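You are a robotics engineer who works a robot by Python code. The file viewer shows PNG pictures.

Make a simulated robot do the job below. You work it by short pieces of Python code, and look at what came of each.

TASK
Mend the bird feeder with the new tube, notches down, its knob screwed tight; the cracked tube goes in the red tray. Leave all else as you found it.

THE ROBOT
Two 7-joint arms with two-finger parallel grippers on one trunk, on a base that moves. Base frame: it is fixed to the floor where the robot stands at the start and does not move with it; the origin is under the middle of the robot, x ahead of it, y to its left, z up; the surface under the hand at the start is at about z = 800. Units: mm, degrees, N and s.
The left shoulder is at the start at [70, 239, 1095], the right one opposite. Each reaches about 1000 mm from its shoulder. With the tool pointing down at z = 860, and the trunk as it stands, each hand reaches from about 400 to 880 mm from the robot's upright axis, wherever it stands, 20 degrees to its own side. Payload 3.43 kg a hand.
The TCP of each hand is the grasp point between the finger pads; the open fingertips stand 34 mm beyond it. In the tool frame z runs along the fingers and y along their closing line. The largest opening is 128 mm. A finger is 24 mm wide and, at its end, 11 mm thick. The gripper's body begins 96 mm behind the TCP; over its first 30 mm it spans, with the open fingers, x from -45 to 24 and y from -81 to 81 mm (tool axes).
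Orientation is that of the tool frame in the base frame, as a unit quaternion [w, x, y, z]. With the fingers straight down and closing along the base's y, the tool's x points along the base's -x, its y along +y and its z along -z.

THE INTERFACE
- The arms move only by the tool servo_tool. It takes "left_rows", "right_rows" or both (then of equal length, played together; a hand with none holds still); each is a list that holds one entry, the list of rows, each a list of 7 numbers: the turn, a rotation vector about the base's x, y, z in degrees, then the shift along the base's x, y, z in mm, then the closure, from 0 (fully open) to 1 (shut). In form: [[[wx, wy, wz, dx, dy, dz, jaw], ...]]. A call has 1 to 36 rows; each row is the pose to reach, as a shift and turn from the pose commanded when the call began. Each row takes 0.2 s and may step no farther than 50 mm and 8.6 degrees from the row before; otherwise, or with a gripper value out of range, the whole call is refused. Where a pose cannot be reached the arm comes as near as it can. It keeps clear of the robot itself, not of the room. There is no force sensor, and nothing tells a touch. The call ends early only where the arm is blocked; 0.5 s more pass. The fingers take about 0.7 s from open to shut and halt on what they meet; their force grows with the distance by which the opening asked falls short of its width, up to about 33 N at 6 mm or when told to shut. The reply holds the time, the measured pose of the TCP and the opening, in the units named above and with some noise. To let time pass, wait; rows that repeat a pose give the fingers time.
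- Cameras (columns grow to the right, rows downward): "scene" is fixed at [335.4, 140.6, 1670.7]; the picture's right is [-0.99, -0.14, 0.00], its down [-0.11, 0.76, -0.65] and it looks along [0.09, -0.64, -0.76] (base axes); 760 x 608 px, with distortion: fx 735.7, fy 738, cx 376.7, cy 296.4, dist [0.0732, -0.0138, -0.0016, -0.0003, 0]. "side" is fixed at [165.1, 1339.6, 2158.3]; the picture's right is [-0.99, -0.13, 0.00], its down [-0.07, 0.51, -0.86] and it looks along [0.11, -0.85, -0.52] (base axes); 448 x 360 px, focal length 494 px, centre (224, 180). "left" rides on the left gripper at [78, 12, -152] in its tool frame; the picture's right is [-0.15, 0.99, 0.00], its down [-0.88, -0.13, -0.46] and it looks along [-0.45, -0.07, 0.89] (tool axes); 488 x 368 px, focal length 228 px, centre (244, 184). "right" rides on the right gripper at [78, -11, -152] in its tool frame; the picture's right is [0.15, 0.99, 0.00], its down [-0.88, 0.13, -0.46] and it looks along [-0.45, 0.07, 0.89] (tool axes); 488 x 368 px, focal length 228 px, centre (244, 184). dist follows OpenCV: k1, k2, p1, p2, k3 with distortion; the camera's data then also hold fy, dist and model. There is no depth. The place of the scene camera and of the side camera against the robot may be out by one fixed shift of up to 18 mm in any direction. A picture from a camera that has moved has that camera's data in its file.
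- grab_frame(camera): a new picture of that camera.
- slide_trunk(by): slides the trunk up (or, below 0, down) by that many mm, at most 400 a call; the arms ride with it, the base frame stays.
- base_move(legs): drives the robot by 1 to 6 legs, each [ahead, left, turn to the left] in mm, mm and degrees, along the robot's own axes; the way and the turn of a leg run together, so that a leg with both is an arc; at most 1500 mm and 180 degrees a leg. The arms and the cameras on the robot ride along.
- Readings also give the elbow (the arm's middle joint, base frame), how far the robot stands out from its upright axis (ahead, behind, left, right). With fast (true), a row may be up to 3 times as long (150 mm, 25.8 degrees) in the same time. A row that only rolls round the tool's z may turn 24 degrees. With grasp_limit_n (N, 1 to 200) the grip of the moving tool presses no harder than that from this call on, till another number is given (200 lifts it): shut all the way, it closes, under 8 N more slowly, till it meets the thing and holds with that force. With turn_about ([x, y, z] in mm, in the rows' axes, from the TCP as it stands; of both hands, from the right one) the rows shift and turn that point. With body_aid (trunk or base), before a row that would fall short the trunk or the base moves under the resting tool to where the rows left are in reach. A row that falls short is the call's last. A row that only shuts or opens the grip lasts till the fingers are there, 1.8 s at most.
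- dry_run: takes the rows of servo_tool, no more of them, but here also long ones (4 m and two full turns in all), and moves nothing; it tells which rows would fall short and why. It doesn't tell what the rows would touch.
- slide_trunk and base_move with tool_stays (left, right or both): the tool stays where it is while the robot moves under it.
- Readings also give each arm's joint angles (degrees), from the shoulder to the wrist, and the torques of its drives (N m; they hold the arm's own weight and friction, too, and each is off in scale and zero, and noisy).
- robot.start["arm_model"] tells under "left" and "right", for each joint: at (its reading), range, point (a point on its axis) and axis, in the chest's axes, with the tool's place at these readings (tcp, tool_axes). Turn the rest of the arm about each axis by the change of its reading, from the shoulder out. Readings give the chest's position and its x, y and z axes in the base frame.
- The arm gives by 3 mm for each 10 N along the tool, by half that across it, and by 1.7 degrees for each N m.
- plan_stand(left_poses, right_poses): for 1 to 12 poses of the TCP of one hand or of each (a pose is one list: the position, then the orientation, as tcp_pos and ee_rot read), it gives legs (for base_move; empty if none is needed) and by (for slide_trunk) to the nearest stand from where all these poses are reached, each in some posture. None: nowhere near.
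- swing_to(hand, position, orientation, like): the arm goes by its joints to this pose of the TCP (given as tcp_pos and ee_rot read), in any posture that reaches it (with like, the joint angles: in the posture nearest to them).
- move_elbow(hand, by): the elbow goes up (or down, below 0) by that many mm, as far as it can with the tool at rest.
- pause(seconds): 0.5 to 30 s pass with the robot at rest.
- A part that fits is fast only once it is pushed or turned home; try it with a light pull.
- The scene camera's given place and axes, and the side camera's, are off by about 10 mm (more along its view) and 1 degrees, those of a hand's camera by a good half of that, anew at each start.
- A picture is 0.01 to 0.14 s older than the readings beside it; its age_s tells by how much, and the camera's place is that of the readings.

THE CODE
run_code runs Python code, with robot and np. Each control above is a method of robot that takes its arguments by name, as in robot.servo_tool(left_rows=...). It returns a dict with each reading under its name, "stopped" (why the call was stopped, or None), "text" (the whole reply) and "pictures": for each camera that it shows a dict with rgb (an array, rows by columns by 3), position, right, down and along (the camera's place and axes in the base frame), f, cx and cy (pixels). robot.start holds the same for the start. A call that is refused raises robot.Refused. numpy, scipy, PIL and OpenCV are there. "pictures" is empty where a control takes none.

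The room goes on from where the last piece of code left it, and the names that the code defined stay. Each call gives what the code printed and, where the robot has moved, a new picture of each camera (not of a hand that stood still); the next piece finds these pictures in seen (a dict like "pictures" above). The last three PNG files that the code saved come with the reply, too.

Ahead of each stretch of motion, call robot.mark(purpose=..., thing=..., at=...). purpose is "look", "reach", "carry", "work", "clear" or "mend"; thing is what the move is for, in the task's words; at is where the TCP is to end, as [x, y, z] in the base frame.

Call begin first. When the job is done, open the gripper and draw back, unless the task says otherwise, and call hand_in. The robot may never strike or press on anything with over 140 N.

Request:
begin()

```text
The code runs in /workdir/runs/start0.
t: 0.0
left_tcp_pos: [521.3, -40.0, 1139.6]
left_ee_rot: [-0.001, 0.0, 1.0, 0.002]
left_finger_gap: 128.2
left_joint angles: [106.6, 7.2, -67.0, 88.5, -72.7, 114.4, -91.6]
left_joint torques: [31.61, 0.82, 7.15, -1.22, -0.12, 0.1, -0.3]
left_elbow: [477.0, 262.7, 1228.0]
right_tcp_pos: [435.8, -543.8, 1108.3]
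right_ee_rot: [0.0, 0.0, 1.0, 0.001]
right_finger_gap: 128.1
right_joint angles: [-0.3, 119.0, 11.6, 102.4, 120.7, -93.5, 16.5]
right_joint torques: [12.34, 31.05, 7.39, -2.6, -0.03, -0.26, 0.1]
right_elbow: [103.4, -610.8, 1306.9]
trunk travel left (down, up): [-575.0, 365.0]
robot x, y, heading: [1.9, -1.3, 0.3]
stands out: [581.0, 299.0, 335.0, 695.0]
chest position: [3.9, -1.6, 1094.8]
chest axes: [[1.0, 0.0, -0.0033], [0.0, 1.0, 0.0021], [0.0033, -0.0021, 1.0]]
at 0 s; pictures: scene, right, left, side
```

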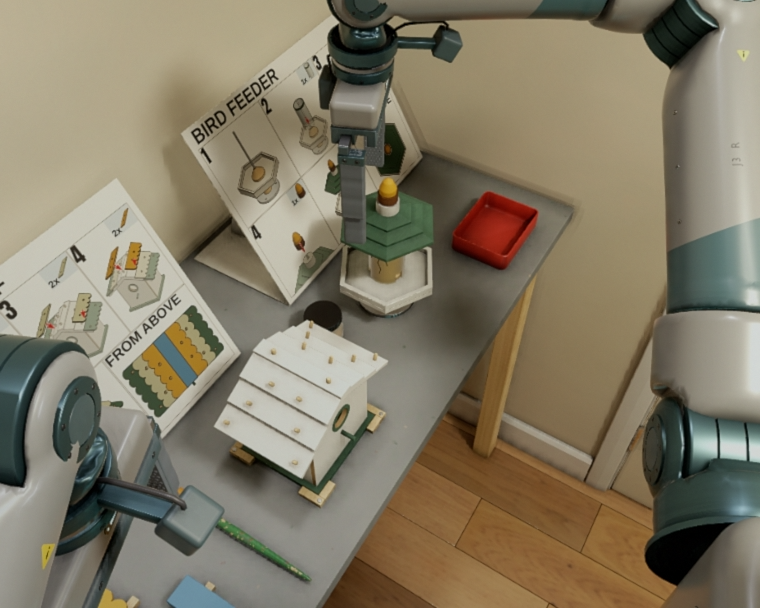

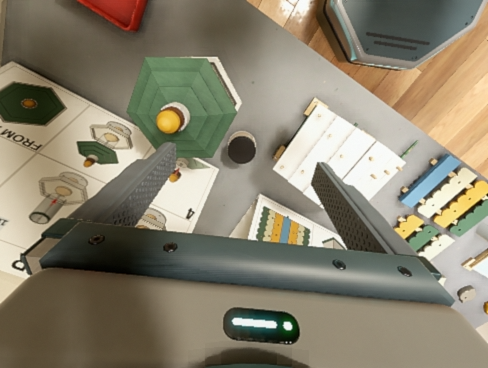

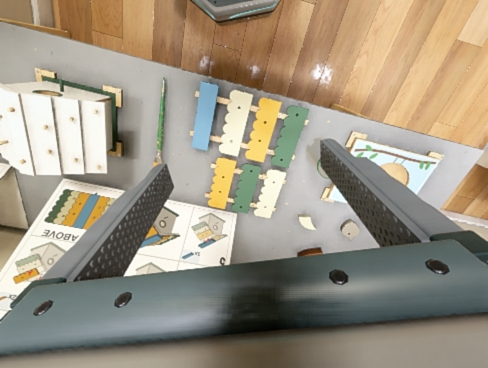

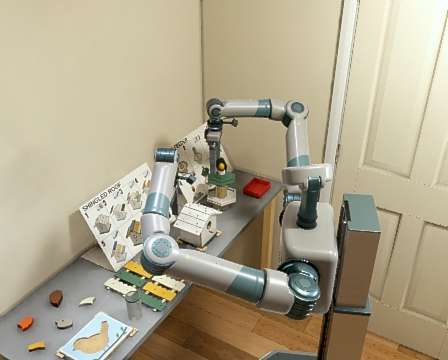

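```python
from PIL import Image
import cv2, json
P=robot.start['pictures']
for k,v in P.items():
    print(k, {a:(np.round(b,4).tolist() if a!='rgb' and not isinstance(b,str) else (b if isinstance(b,str) else b.shape)) for a,b in v.items()})
print({k:v for k,v in robot.start.items() if k not in('pictures',)})
def crop(pic,box,s,name):
    im=Image.fromarray(pic['rgb'] if isinstance(pic,dict) else pic).crop(box)
    im=im.resize((int(im.width*s),int(im.height*s)),Image.LANCZOS); im.save(name)
crop(P['scene'],(170,10,450,340),3.5,'a.png')
crop(P['right'],(0,0,280,280),4,'b.png')
crop(P['side'],(0,100,300,360),4,'c.png')
```

```text
scene {'position': [335.4, 140.6, 1670.7], 'right': [-0.9895, -0.1448, 0.0], 'down': [-0.1107, 0.7561, -0.645], 'along': [0.0934, -0.6382, -0.7641], 'f': 735.7, 'cx': 376.7, 'cy': 296.4, 'fy': 738.0, 'dist': [0.0732, -0.0138, -0.0016, -0.0003, 0.0], 'model': 'radial', 'age_s': 0.091, 'rgb': (608, 760, 3)}
right {'position': [358.9, -557.6, 1259.6], 'right': [-0.1469, 0.9892, 0.0007], 'down': [0.8807, 0.1305, 0.4554], 'along': [0.4504, 0.0676, -0.8903], 'f': 227.8, 'cx': 244.0, 'cy': 184.0, 'age_s': 0.026, 'rgb': (368, 488, 3)}
left {'position': [443.3, -28.9, 1291.2], 'right': [0.1443, 0.9895, 0.0027], 'down': [0.8804, -0.1296, 0.4563], 'along': [0.4518, -0.0635, -0.8899], 'f': 227.8, 'cx': 244.0, 'cy': 184.0, 'age_s': 0.026, 'rgb': (368, 488, 3)}
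side {'position': [165.1, 1339.6, 2158.3], 'right': [-0.9918, -0.128, 0.0], 'down': [-0.0662, 0.5128, -0.856], 'along': [0.1095, -0.8489, -0.517], 'f': 494.5, 'cx': 224.0, 'cy': 180.0, 'age_s': 0.096, 'rgb': (360, 448, 3)}
{'stopped': None, 'text': 't: 0.0\nleft_tcp_pos: [521.3, -40.0, 1139.6]\nleft_ee_rot: [-0.001, 0.0, 1.0, 0.002]\nleft_finger_gap: 128.2\nleft_joint angles: [106.6, 7.2, -67.0, 88.5, -72.7, 114.4, -91.6]\nleft_joint torques: [31.61, 0.82, 7.15, -1.22, -0.12, 0.1, -0.3]\nleft_elbow: [477.0, 262.7, 1228.0]\nright_tcp_pos: [435.8, -543.8, 1108.3]\nright_ee_rot: [0.0, 0.0, 1.0, 0.001]\nright_finger_gap: 128.1\nright_joint angles: [-0.3, 119.0, 11.6, 102.4, 120.7, -93.5, 16.5]\nright_joint torques: [12.34, 31.05, 7.39, -2.6, -0.03, -0.26, 0.1]\nright_elbow: [103.4, -610.8, 1306.9]\ntrunk travel left (down, up): [-575.0, 365.0]\nrobot x, y, heading: [1.9, -1.3, 0.3]\nstands out: [581.0, 299.0, 335.0, 695.0]\nchest position: [3.9, -1.6, 1094.8]\nchest axes: [[1.0, 0.0, -0.0033], [0.0, 1.0, 0.0021], [0.0033, -0.0021, 1.0]]', 't': 0.0, 'left_tcp_pos': [521.3, -40.0, 1139.6], 'left_ee_rot': [-0.001, 0.0, 1.0, 0.002], 'left_finger_gap': 128.2, 'left_joint angles': [106.6, 7.2, -67.0, 88.5, -72.7, 114.4, -91.6], 'left_joint torques': [31.61, 0.82, 7.15, -1.22, -0.12, 0.1, -0.3], 'left_elbow': [477.0, 262.7, 1228.0], 'right_tcp_pos': [435.8, -543.8, 1108.3], 'right_ee_rot': [0.0, 0.0, 1.0, 0.001], 'right_finger_gap': 128.1, 'right_joint angles': [-0.3, 119.0, 11.6, 102.4, 120.7, -93.5, 16.5], 'right_joint torques': [12.34, 31.05, 7.39, -2.6, -0.03, -0.26, 0.1], 'right_elbow': [103.4, -610.8, 1306.9], 'trunk travel left (down, up)': [-575.0, 365.0], 'robot x, y, heading': [1.9, -1.3, 0.3], 'stands out': [581.0, 299.0, 335.0, 695.0], 'chest position': [3.9, -1.6, 1094.8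], 'chest axes': [[1.0, 0.0, -0.0033], [0.0, 1.0, 0.0021], [0.0033, -0.0021, 1.0]], 'arm_model': {'left': {'at': [106.57, 7.22, -67.02, 88.52, -72.73, 114.42, -91.58], 'range': [[-66.0, 170.0], [-23.0, 147.0], [-147.0, 147.0], [2.0, 144.0], [-164.0, 164.0], [-115.0, 115.0], [-172.0, 172.0]], 'point': [[66.4, 165.5, 0.2], [66.4, 241.7, 0.1], [188.5, 257.9, 36.8], [473.3, 266.0, 135.9], [506.7, 173.0, 189.7], [511.9, -35.0, 285.0], [512.2, -35.2, 230.0]], 'axis': [[0.0, -1.0, 0.0021], [-0.2884, 0.002, 0.9575], [-0.9499, -0.1263, -0.2859], [0.3125, -0.3891, -0.8665], [-0.0228, 0.9089, -0.4164], [0.9996, 0.0276, 0.0055], [-0.0056, 0.003, 1.0]], 'slides': [False, False, False, False, False, False, False], 'tcp': [513.2, -35.7, 49.0], 'tool_axes': [[-1.0, -0.0001, -0.0056], [-0.0001, 1.0, -0.003], [0.0056, -0.003, -1.0]]}, 'right': {'at': [-0.26, 119.03, 11.59, 102.41, 120.68, -93.49, 16.46], 'range': [[-66.0, 170.0], [-23.0, 147.0], [-147.0, 147.0], [2.0, 144.0], [-164.0, 164.0], [-115.0, 115.0], [-172.0, 172.0]], 'point': [[66.4, -161.0, 0.9], [66.4, -237.2, 1.1], [66.4, -349.4, 63.7], [98.6, -608.1, 215.4], [208.6, -604.8, 239.2], [427.6, -539.9, 254.2], [427.9, -540.1, 199.2]], 'axis': [[0.0, -1.0, 0.0021], [-1.0, 0.0, 0.0013], [0.0006, -0.8734, 0.4871], [-0.1998, 0.4771, 0.8558], [0.9568, 0.2833, 0.0654], [0.2836, -0.9589, 0.0045], [0.0056, -0.0031, -1.0]], 'slides': [False, False, False, False, False, False, False], 'tcp': [428.9, -540.7, 18.2], 'tool_axes': [[-1.0, -0.0003, -0.0056], [-0.0003, 1.0, -0.0031], [0.0056, -0.0031, -1.0]]}}}
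at 0 s; pictures: a.png, b.png, c.png
```

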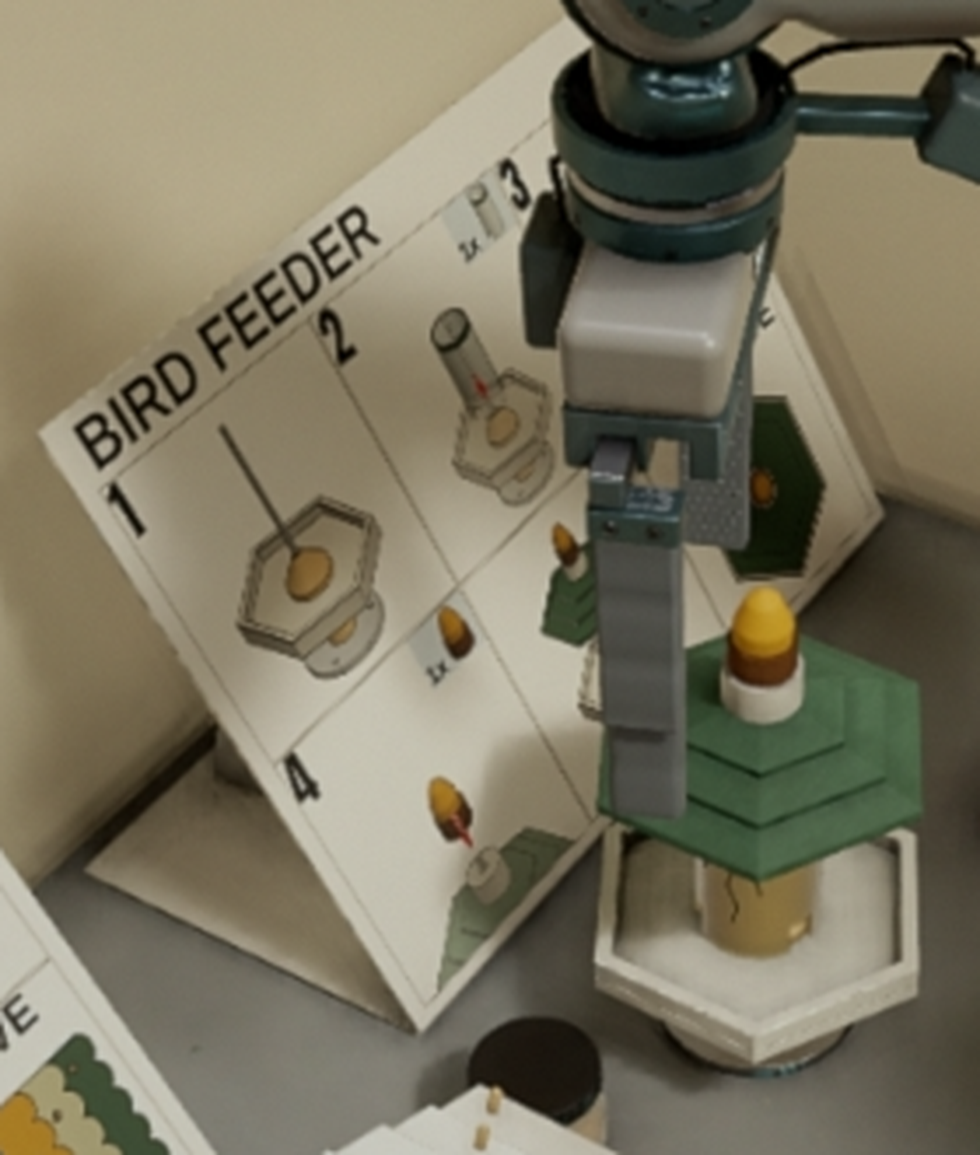

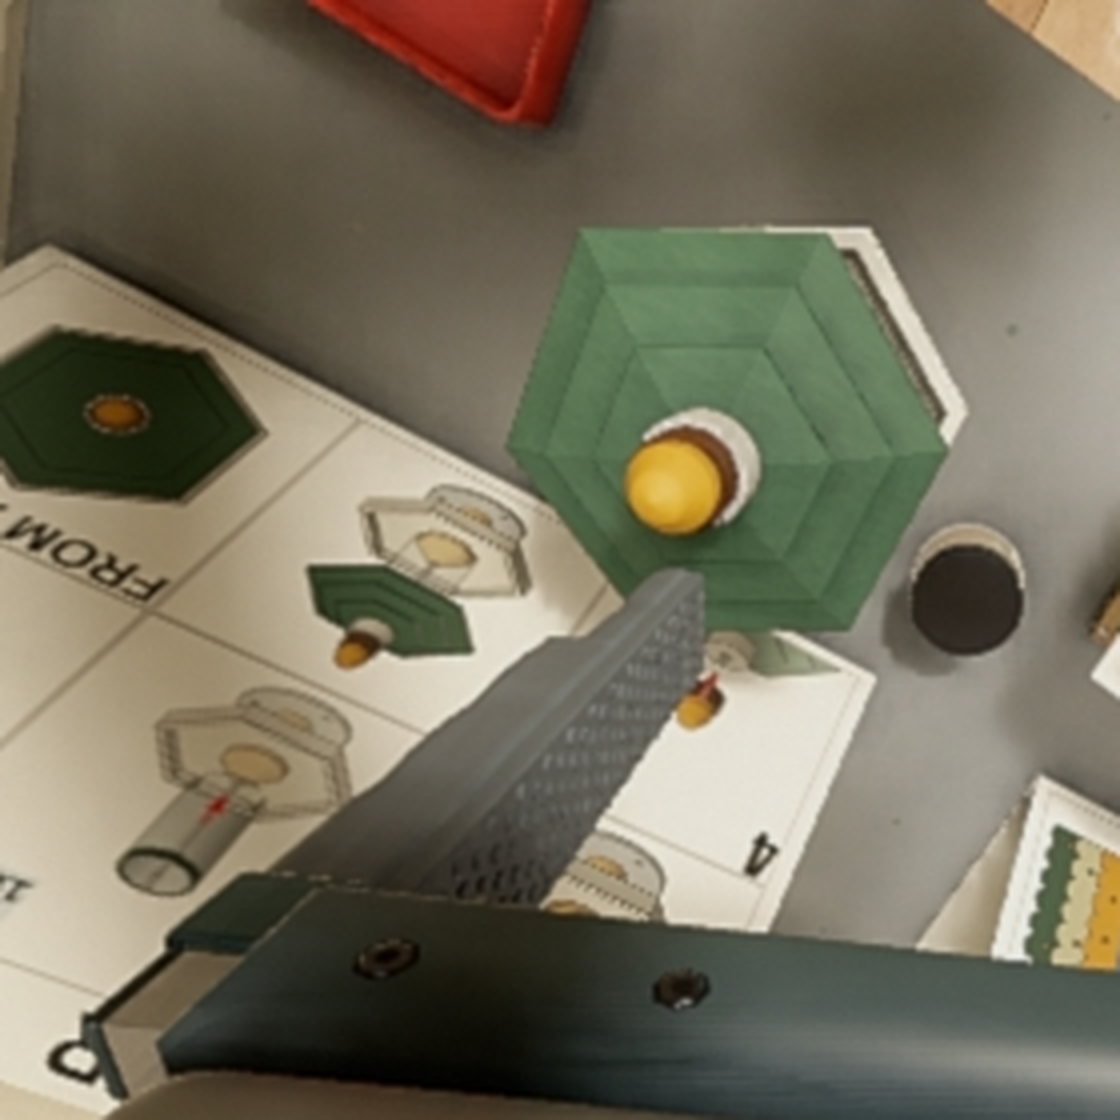

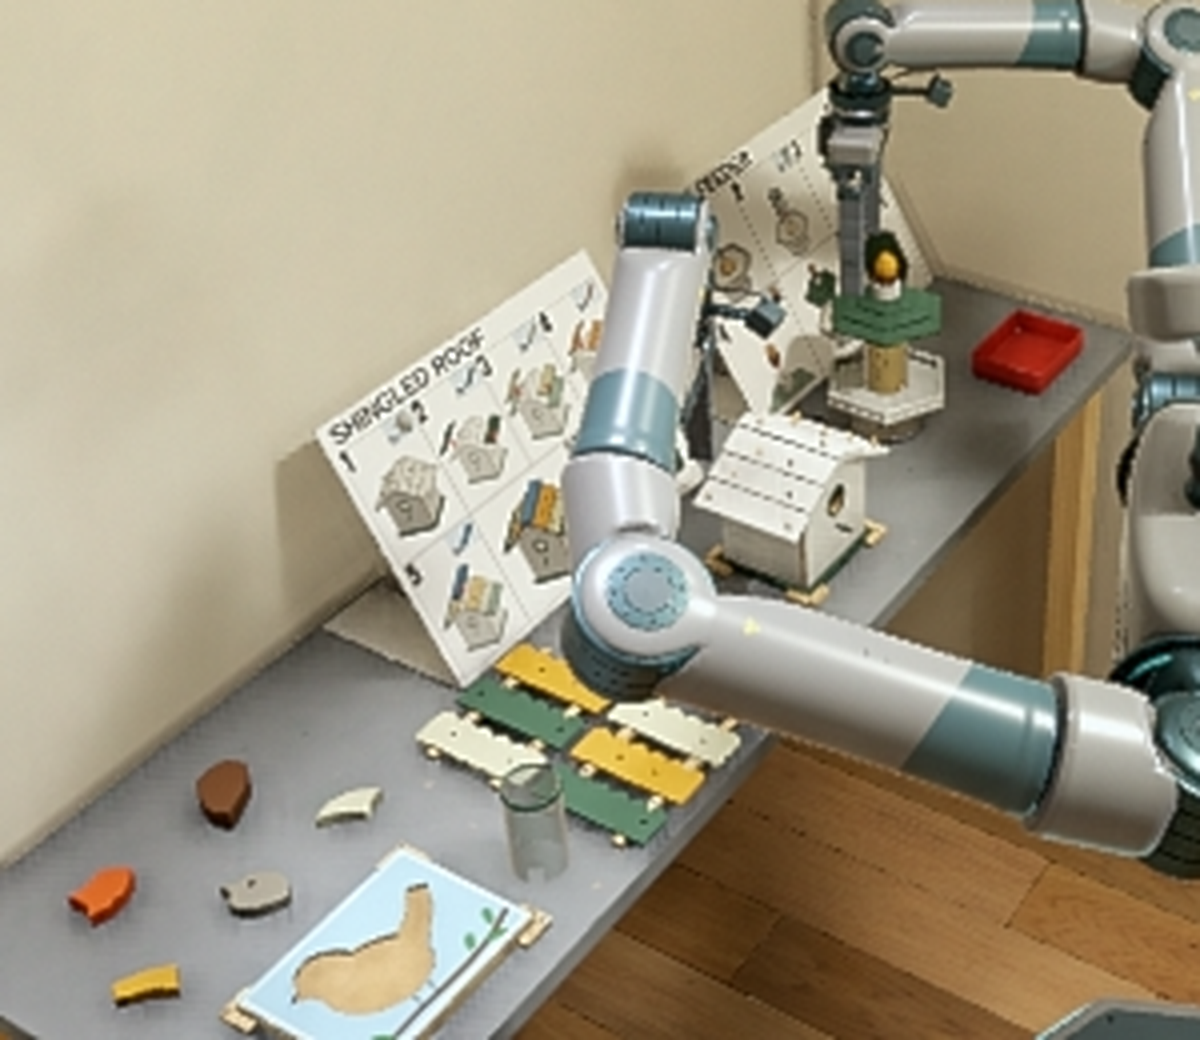

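```python
def stack(cam,n=8):
    ims=[];
    for i in range(n):
        r=robot.grab_frame(camera=cam); p=r['pictures'][cam]; ims.append(p['rgb'].astype(float))
    p=dict(p); p['rgb']=np.clip(np.mean(ims,0)+.5,0,255).astype(np.uint8); return p
S0={c:stack(c) for c in ['scene','side','left','right']}
crop(S0['scene'],(320,160,460,330),7,'a.png')
crop(S0['side'],(100,270,170,340),14,'b.png')
crop(S0['left'],(260,100,420,260),7,'c.png')
```

```text
at 0 s; pictures: a.png, b.png, c.png
```

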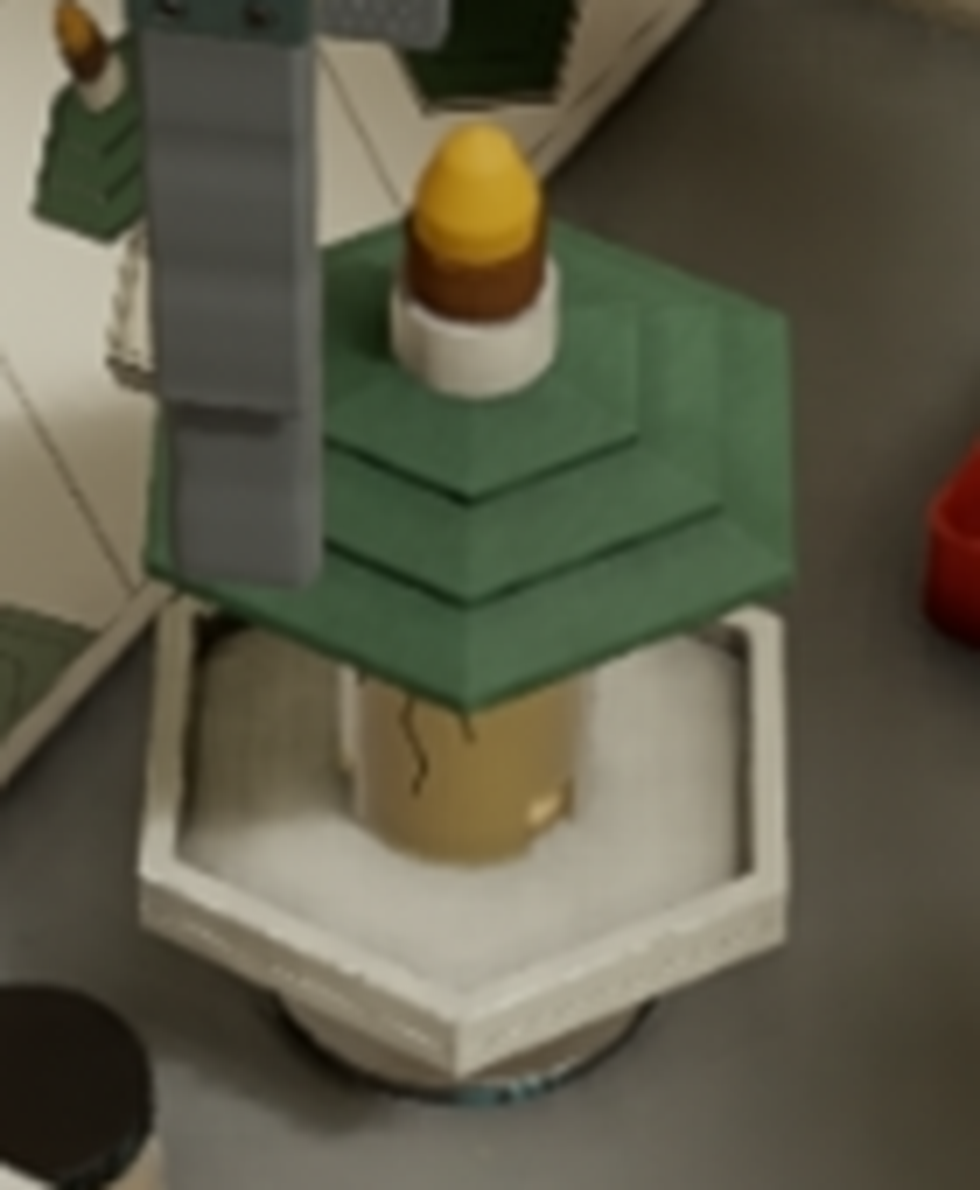

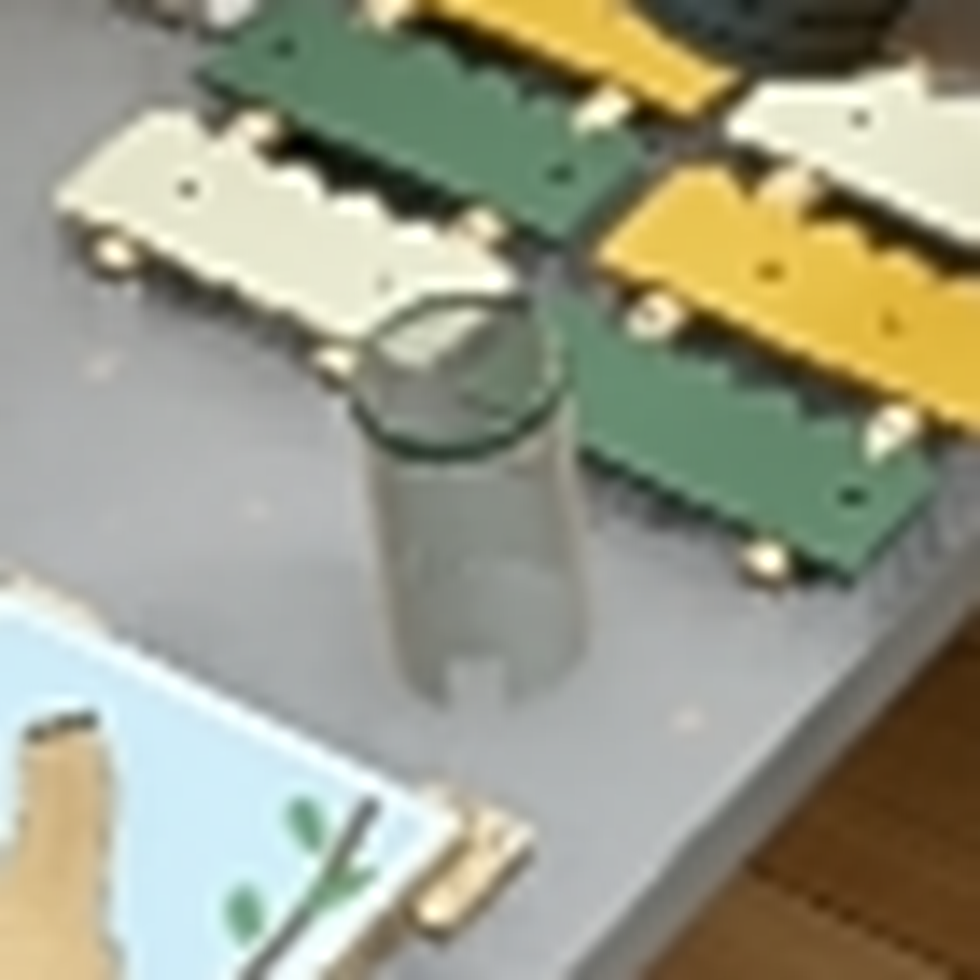

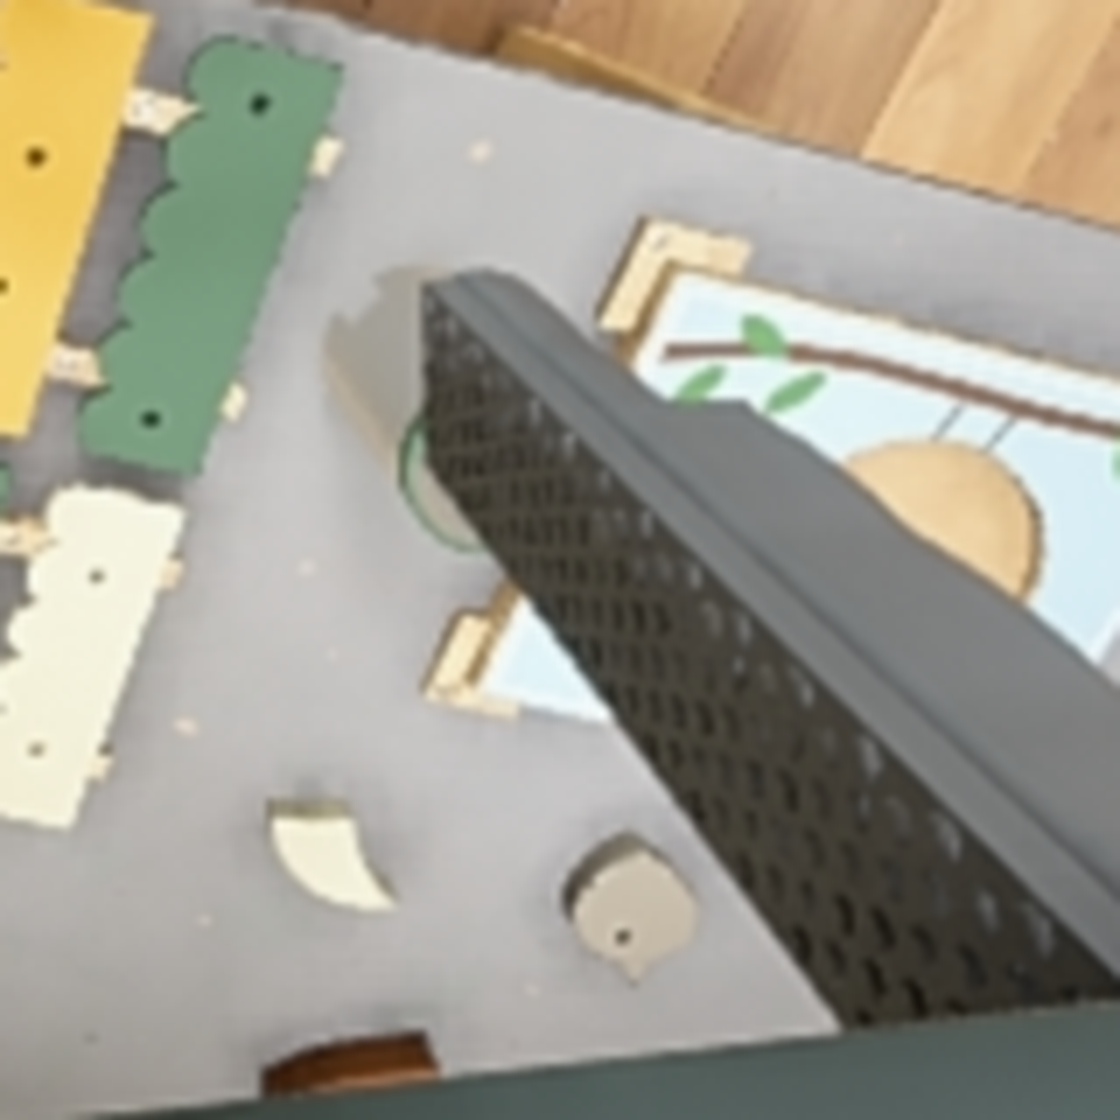

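```python
def ray(p,u,v):
    f=p['f']; fy=p.get('fy',f)
    if 'dist' in p:
        K=np.array([[f,0,p['cx']],[0,fy,p['cy']],[0,0,1]])
        x,y=cv2.undistortPoints(np.array([[[u,v]]],float),K,np.array(p['dist'],float))[0,0]
    else: x,y=(u-p['cx'])/f,(v-p['cy'])/fy
    d=x*np.array(p['right'])+y*np.array(p['down'])+np.array(p['along'])
    return np.array(p['position'],float),d/np.linalg.norm(d)
def proj(p,X):
    X=np.atleast_2d(np.array(X,float))-np.array(p['position'])
    c=np.stack([X@np.array(p['right']),X@np.array(p['down']),X@np.array(p['along'])],1)
    x,y=c[:,0]/c[:,2],c[:,1]/c[:,2]
    if 'dist' in p:
        k1,k2,p1,p2,k3=p['dist']; r2=x*x+y*y; g=1+k1*r2+k2*r2**2+k3*r2**3
        x,y=x*g+2*p1*x*y+p2*(r2+2*x*x), y*g+p1*(r2+2*y*y)+2*p2*x*y
    return np.stack([p['f']*x+p['cx'],p.get('fy',p['f'])*y+p['cy']],1)
def onz(p,u,v,z):
    o,d=ray(p,u,v); return o+d*(z-o[2])/d[2]
def tri(*obs):
    A=np.zeros((3,3));b=np.zeros(3);R=[]
    for p,u,v in obs:
        o,d=ray(p,u,v);M=np.eye(3)-np.outer(d,d);A+=M;b+=M@o;R.append((o,M))
    X=np.linalg.solve(A,b);return X.round(1),[round(float(np.linalg.norm(M@(X-o))),1) for o,M in R]
sc,sd,L,Rr=S0['scene'],S0['side'],S0['left'],S0['right']
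print('knob tip',tri((sc,320+480/7,160+135/7),(Rr,660/4,495/4),(sd,886/4,100+252/4)))
print('roof near vertex',tri((sc,320+468/7,160+703/7),(Rr,948/4,452/4)))
print('roof right vertex',tri((sc,320+793/7,160+575/7),(Rr,830/4,235/4)))
print('roof far right vertex',tri((sc,320+788/7,160+318/7),(Rr,583/4,230/4)))
print('tray near vertex',tri((sc,320+460/7,160+1020/7),(Rr,968/4,412/4)))
print('tray right vertex',tri((sc,320+788/7,160+878/7),(Rr,870/4,228/4)))
print('black jar',tri((sc,323,315),(Rr,967/4,600/4)))
print('tube top',tri((sd,100+457/14,270+378/14),(L,260+475/7,100+478/7)))
print('tube bottom',onz(sd,100+490/14,270+645/14,800),onz(L,260+400/7,100+335/7,800))
for uv in [(487,191),(540,210),(503,258),(452,234)]: print('tray',onz(sc,*uv,830).round())
for uv in [(574,207),(325,608),(423,152)]: print('table',onz(sc,*uv,800).round())
for uv in [(290,304),(423,155),(195,258),(240,354),(160,438)]: print('card',onz(sc,*uv,800).round())
crop(S0['side'],(190,150,290,230),10,'a.png')
crop(S0['scene'],(430,140,600,290),6,'b.png')
crop(S0['right'],(110,40,280,200),6,'c.png')
```

```text
knob tip (array([ 426.1, -621.3, 1034.1]), [20.5, 9.1, 18.0])
roof near vertex (array([ 421.4, -558.9,  913.3]), [2.0, 2.0])
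roof right vertex (array([ 359.1, -607.2,  910.5]), [3.4, 3.4])
roof far right vertex (array([ 369. , -692.4,  902.2]), [2.4, 2.4])
tray near vertex (array([ 420. , -552.5,  821.1]), [3.3, 3.3])
tray right vertex (array([ 353.9, -603.4,  821. ]), [4.0, 4.0])
black jar (array([ 515.5, -539.4,  797.8]), [2.1, 2.1])
tube top (array([644. , 105.6, 893.2]), [7.8, 7.8])
tube bottom [652.0509532  103.65647752 800.        ] [626.43296929 111.48395131 800.        ]
tray [ 287. -819.  830.]
tray [ 198. -785.  830.]
tray [ 254. -667.  830.]
tray [ 337. -709.  830.]
table [ 136. -833.  800.]
table [ 433. -122.  800.]
table [ 408. -943.  800.]
card [ 571. -552.  800.]
card [ 407. -935.  800.]
card [ 743. -624.  800.]
card [ 622. -450.  800.]
card [ 690. -303.  800.]
at 0 s; pictures: a.png, b.png, c.png
```

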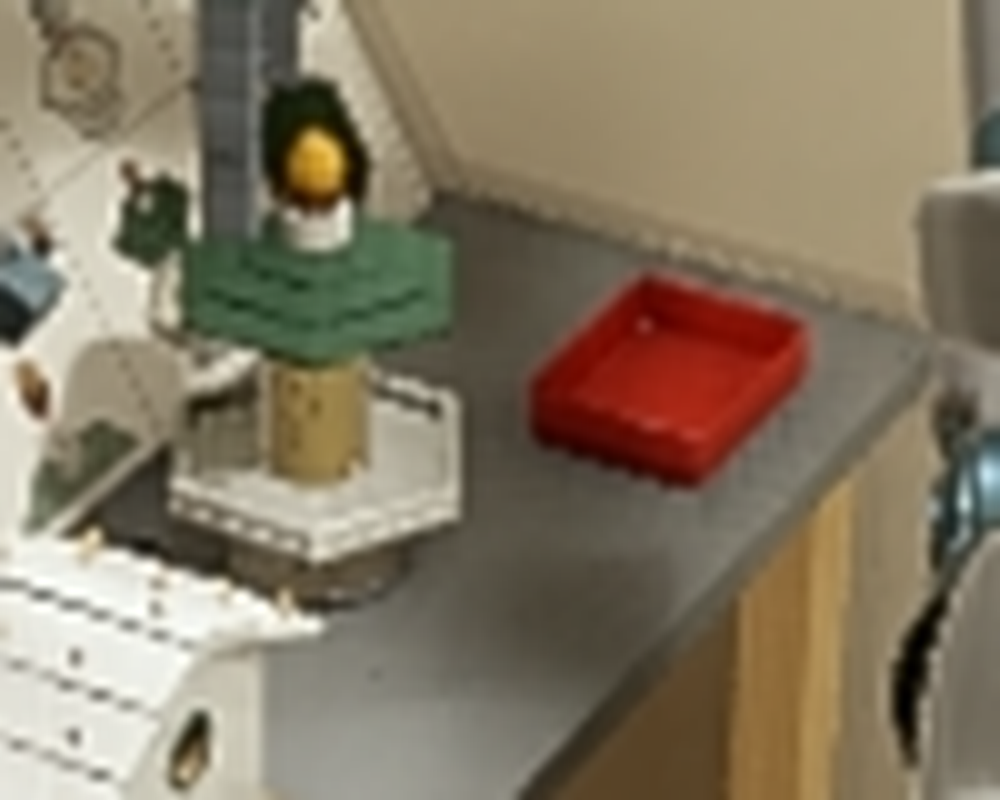

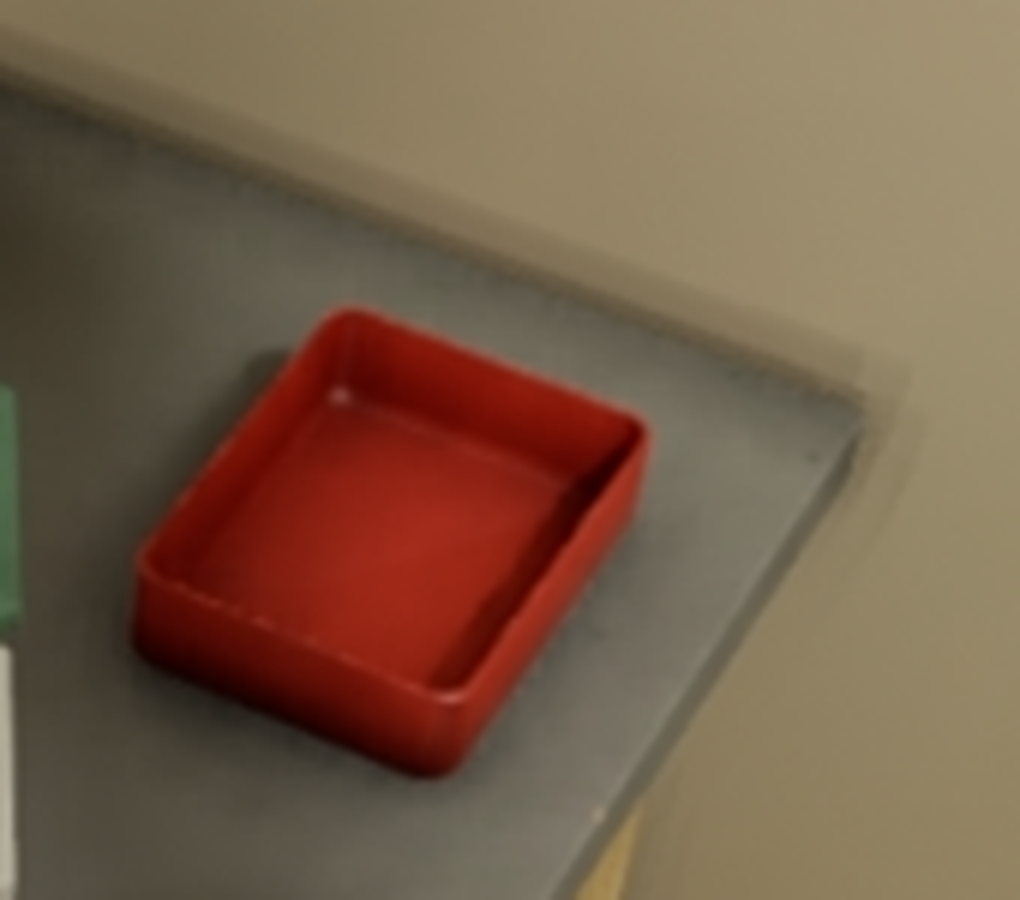

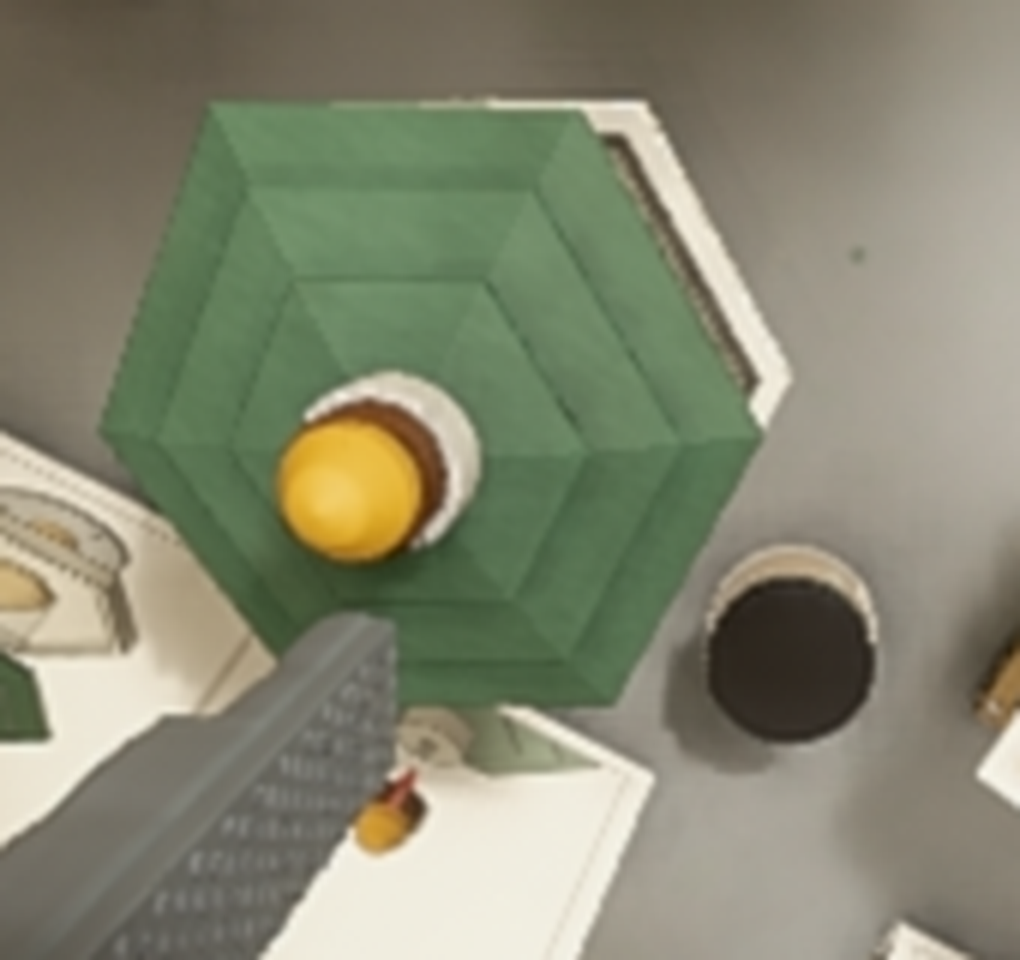

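```python
from PIL import ImageDraw
def gcrop(pic,box,s,name,step=10,pts=None,gamma=1.0):
    a=pic['rgb'] if isinstance(pic,dict) else pic
    if gamma!=1: a=(255*(a/255.)**gamma).astype(np.uint8)
    im=Image.fromarray(a).crop(box)
    im=im.resize((int(im.width*s),int(im.height*s)),Image.BICUBIC)
    d=ImageDraw.Draw(im)
    if step:
      for x in range((box[0]//step+1)*step,box[2],step):
        X=(x-box[0]+.5)*s; d.line([(X,0),(X,8)],fill=(255,0,255)); d.text((X-8,10),str(x),fill=(255,0,255))
      for y in range((box[1]//step+1)*step,box[3],step):
        Y=(y-box[1]+.5)*s; d.line([(0,Y),(8,Y)],fill=(255,0,255)); d.text((10,Y-5),str(y),fill=(255,0,255))
    if pts is not None:
        for u,v in pts:
            X=(u-box[0]+.5)*s;Y=(v-box[1]+.5)*s; d.ellipse([X-1.5,Y-1.5,X+1.5,Y+1.5],fill=(0,255,255))
    im.save(name)
gcrop(sc,(200,270,440,530),5,'a.png',20)
gcrop(Rr,(220,50,488,300),5,'b.png',20)
gcrop(L,(0,40,300,300),4,'c.png',20)
```

```text
at 0 s; pictures: a.png, b.png, c.png
```

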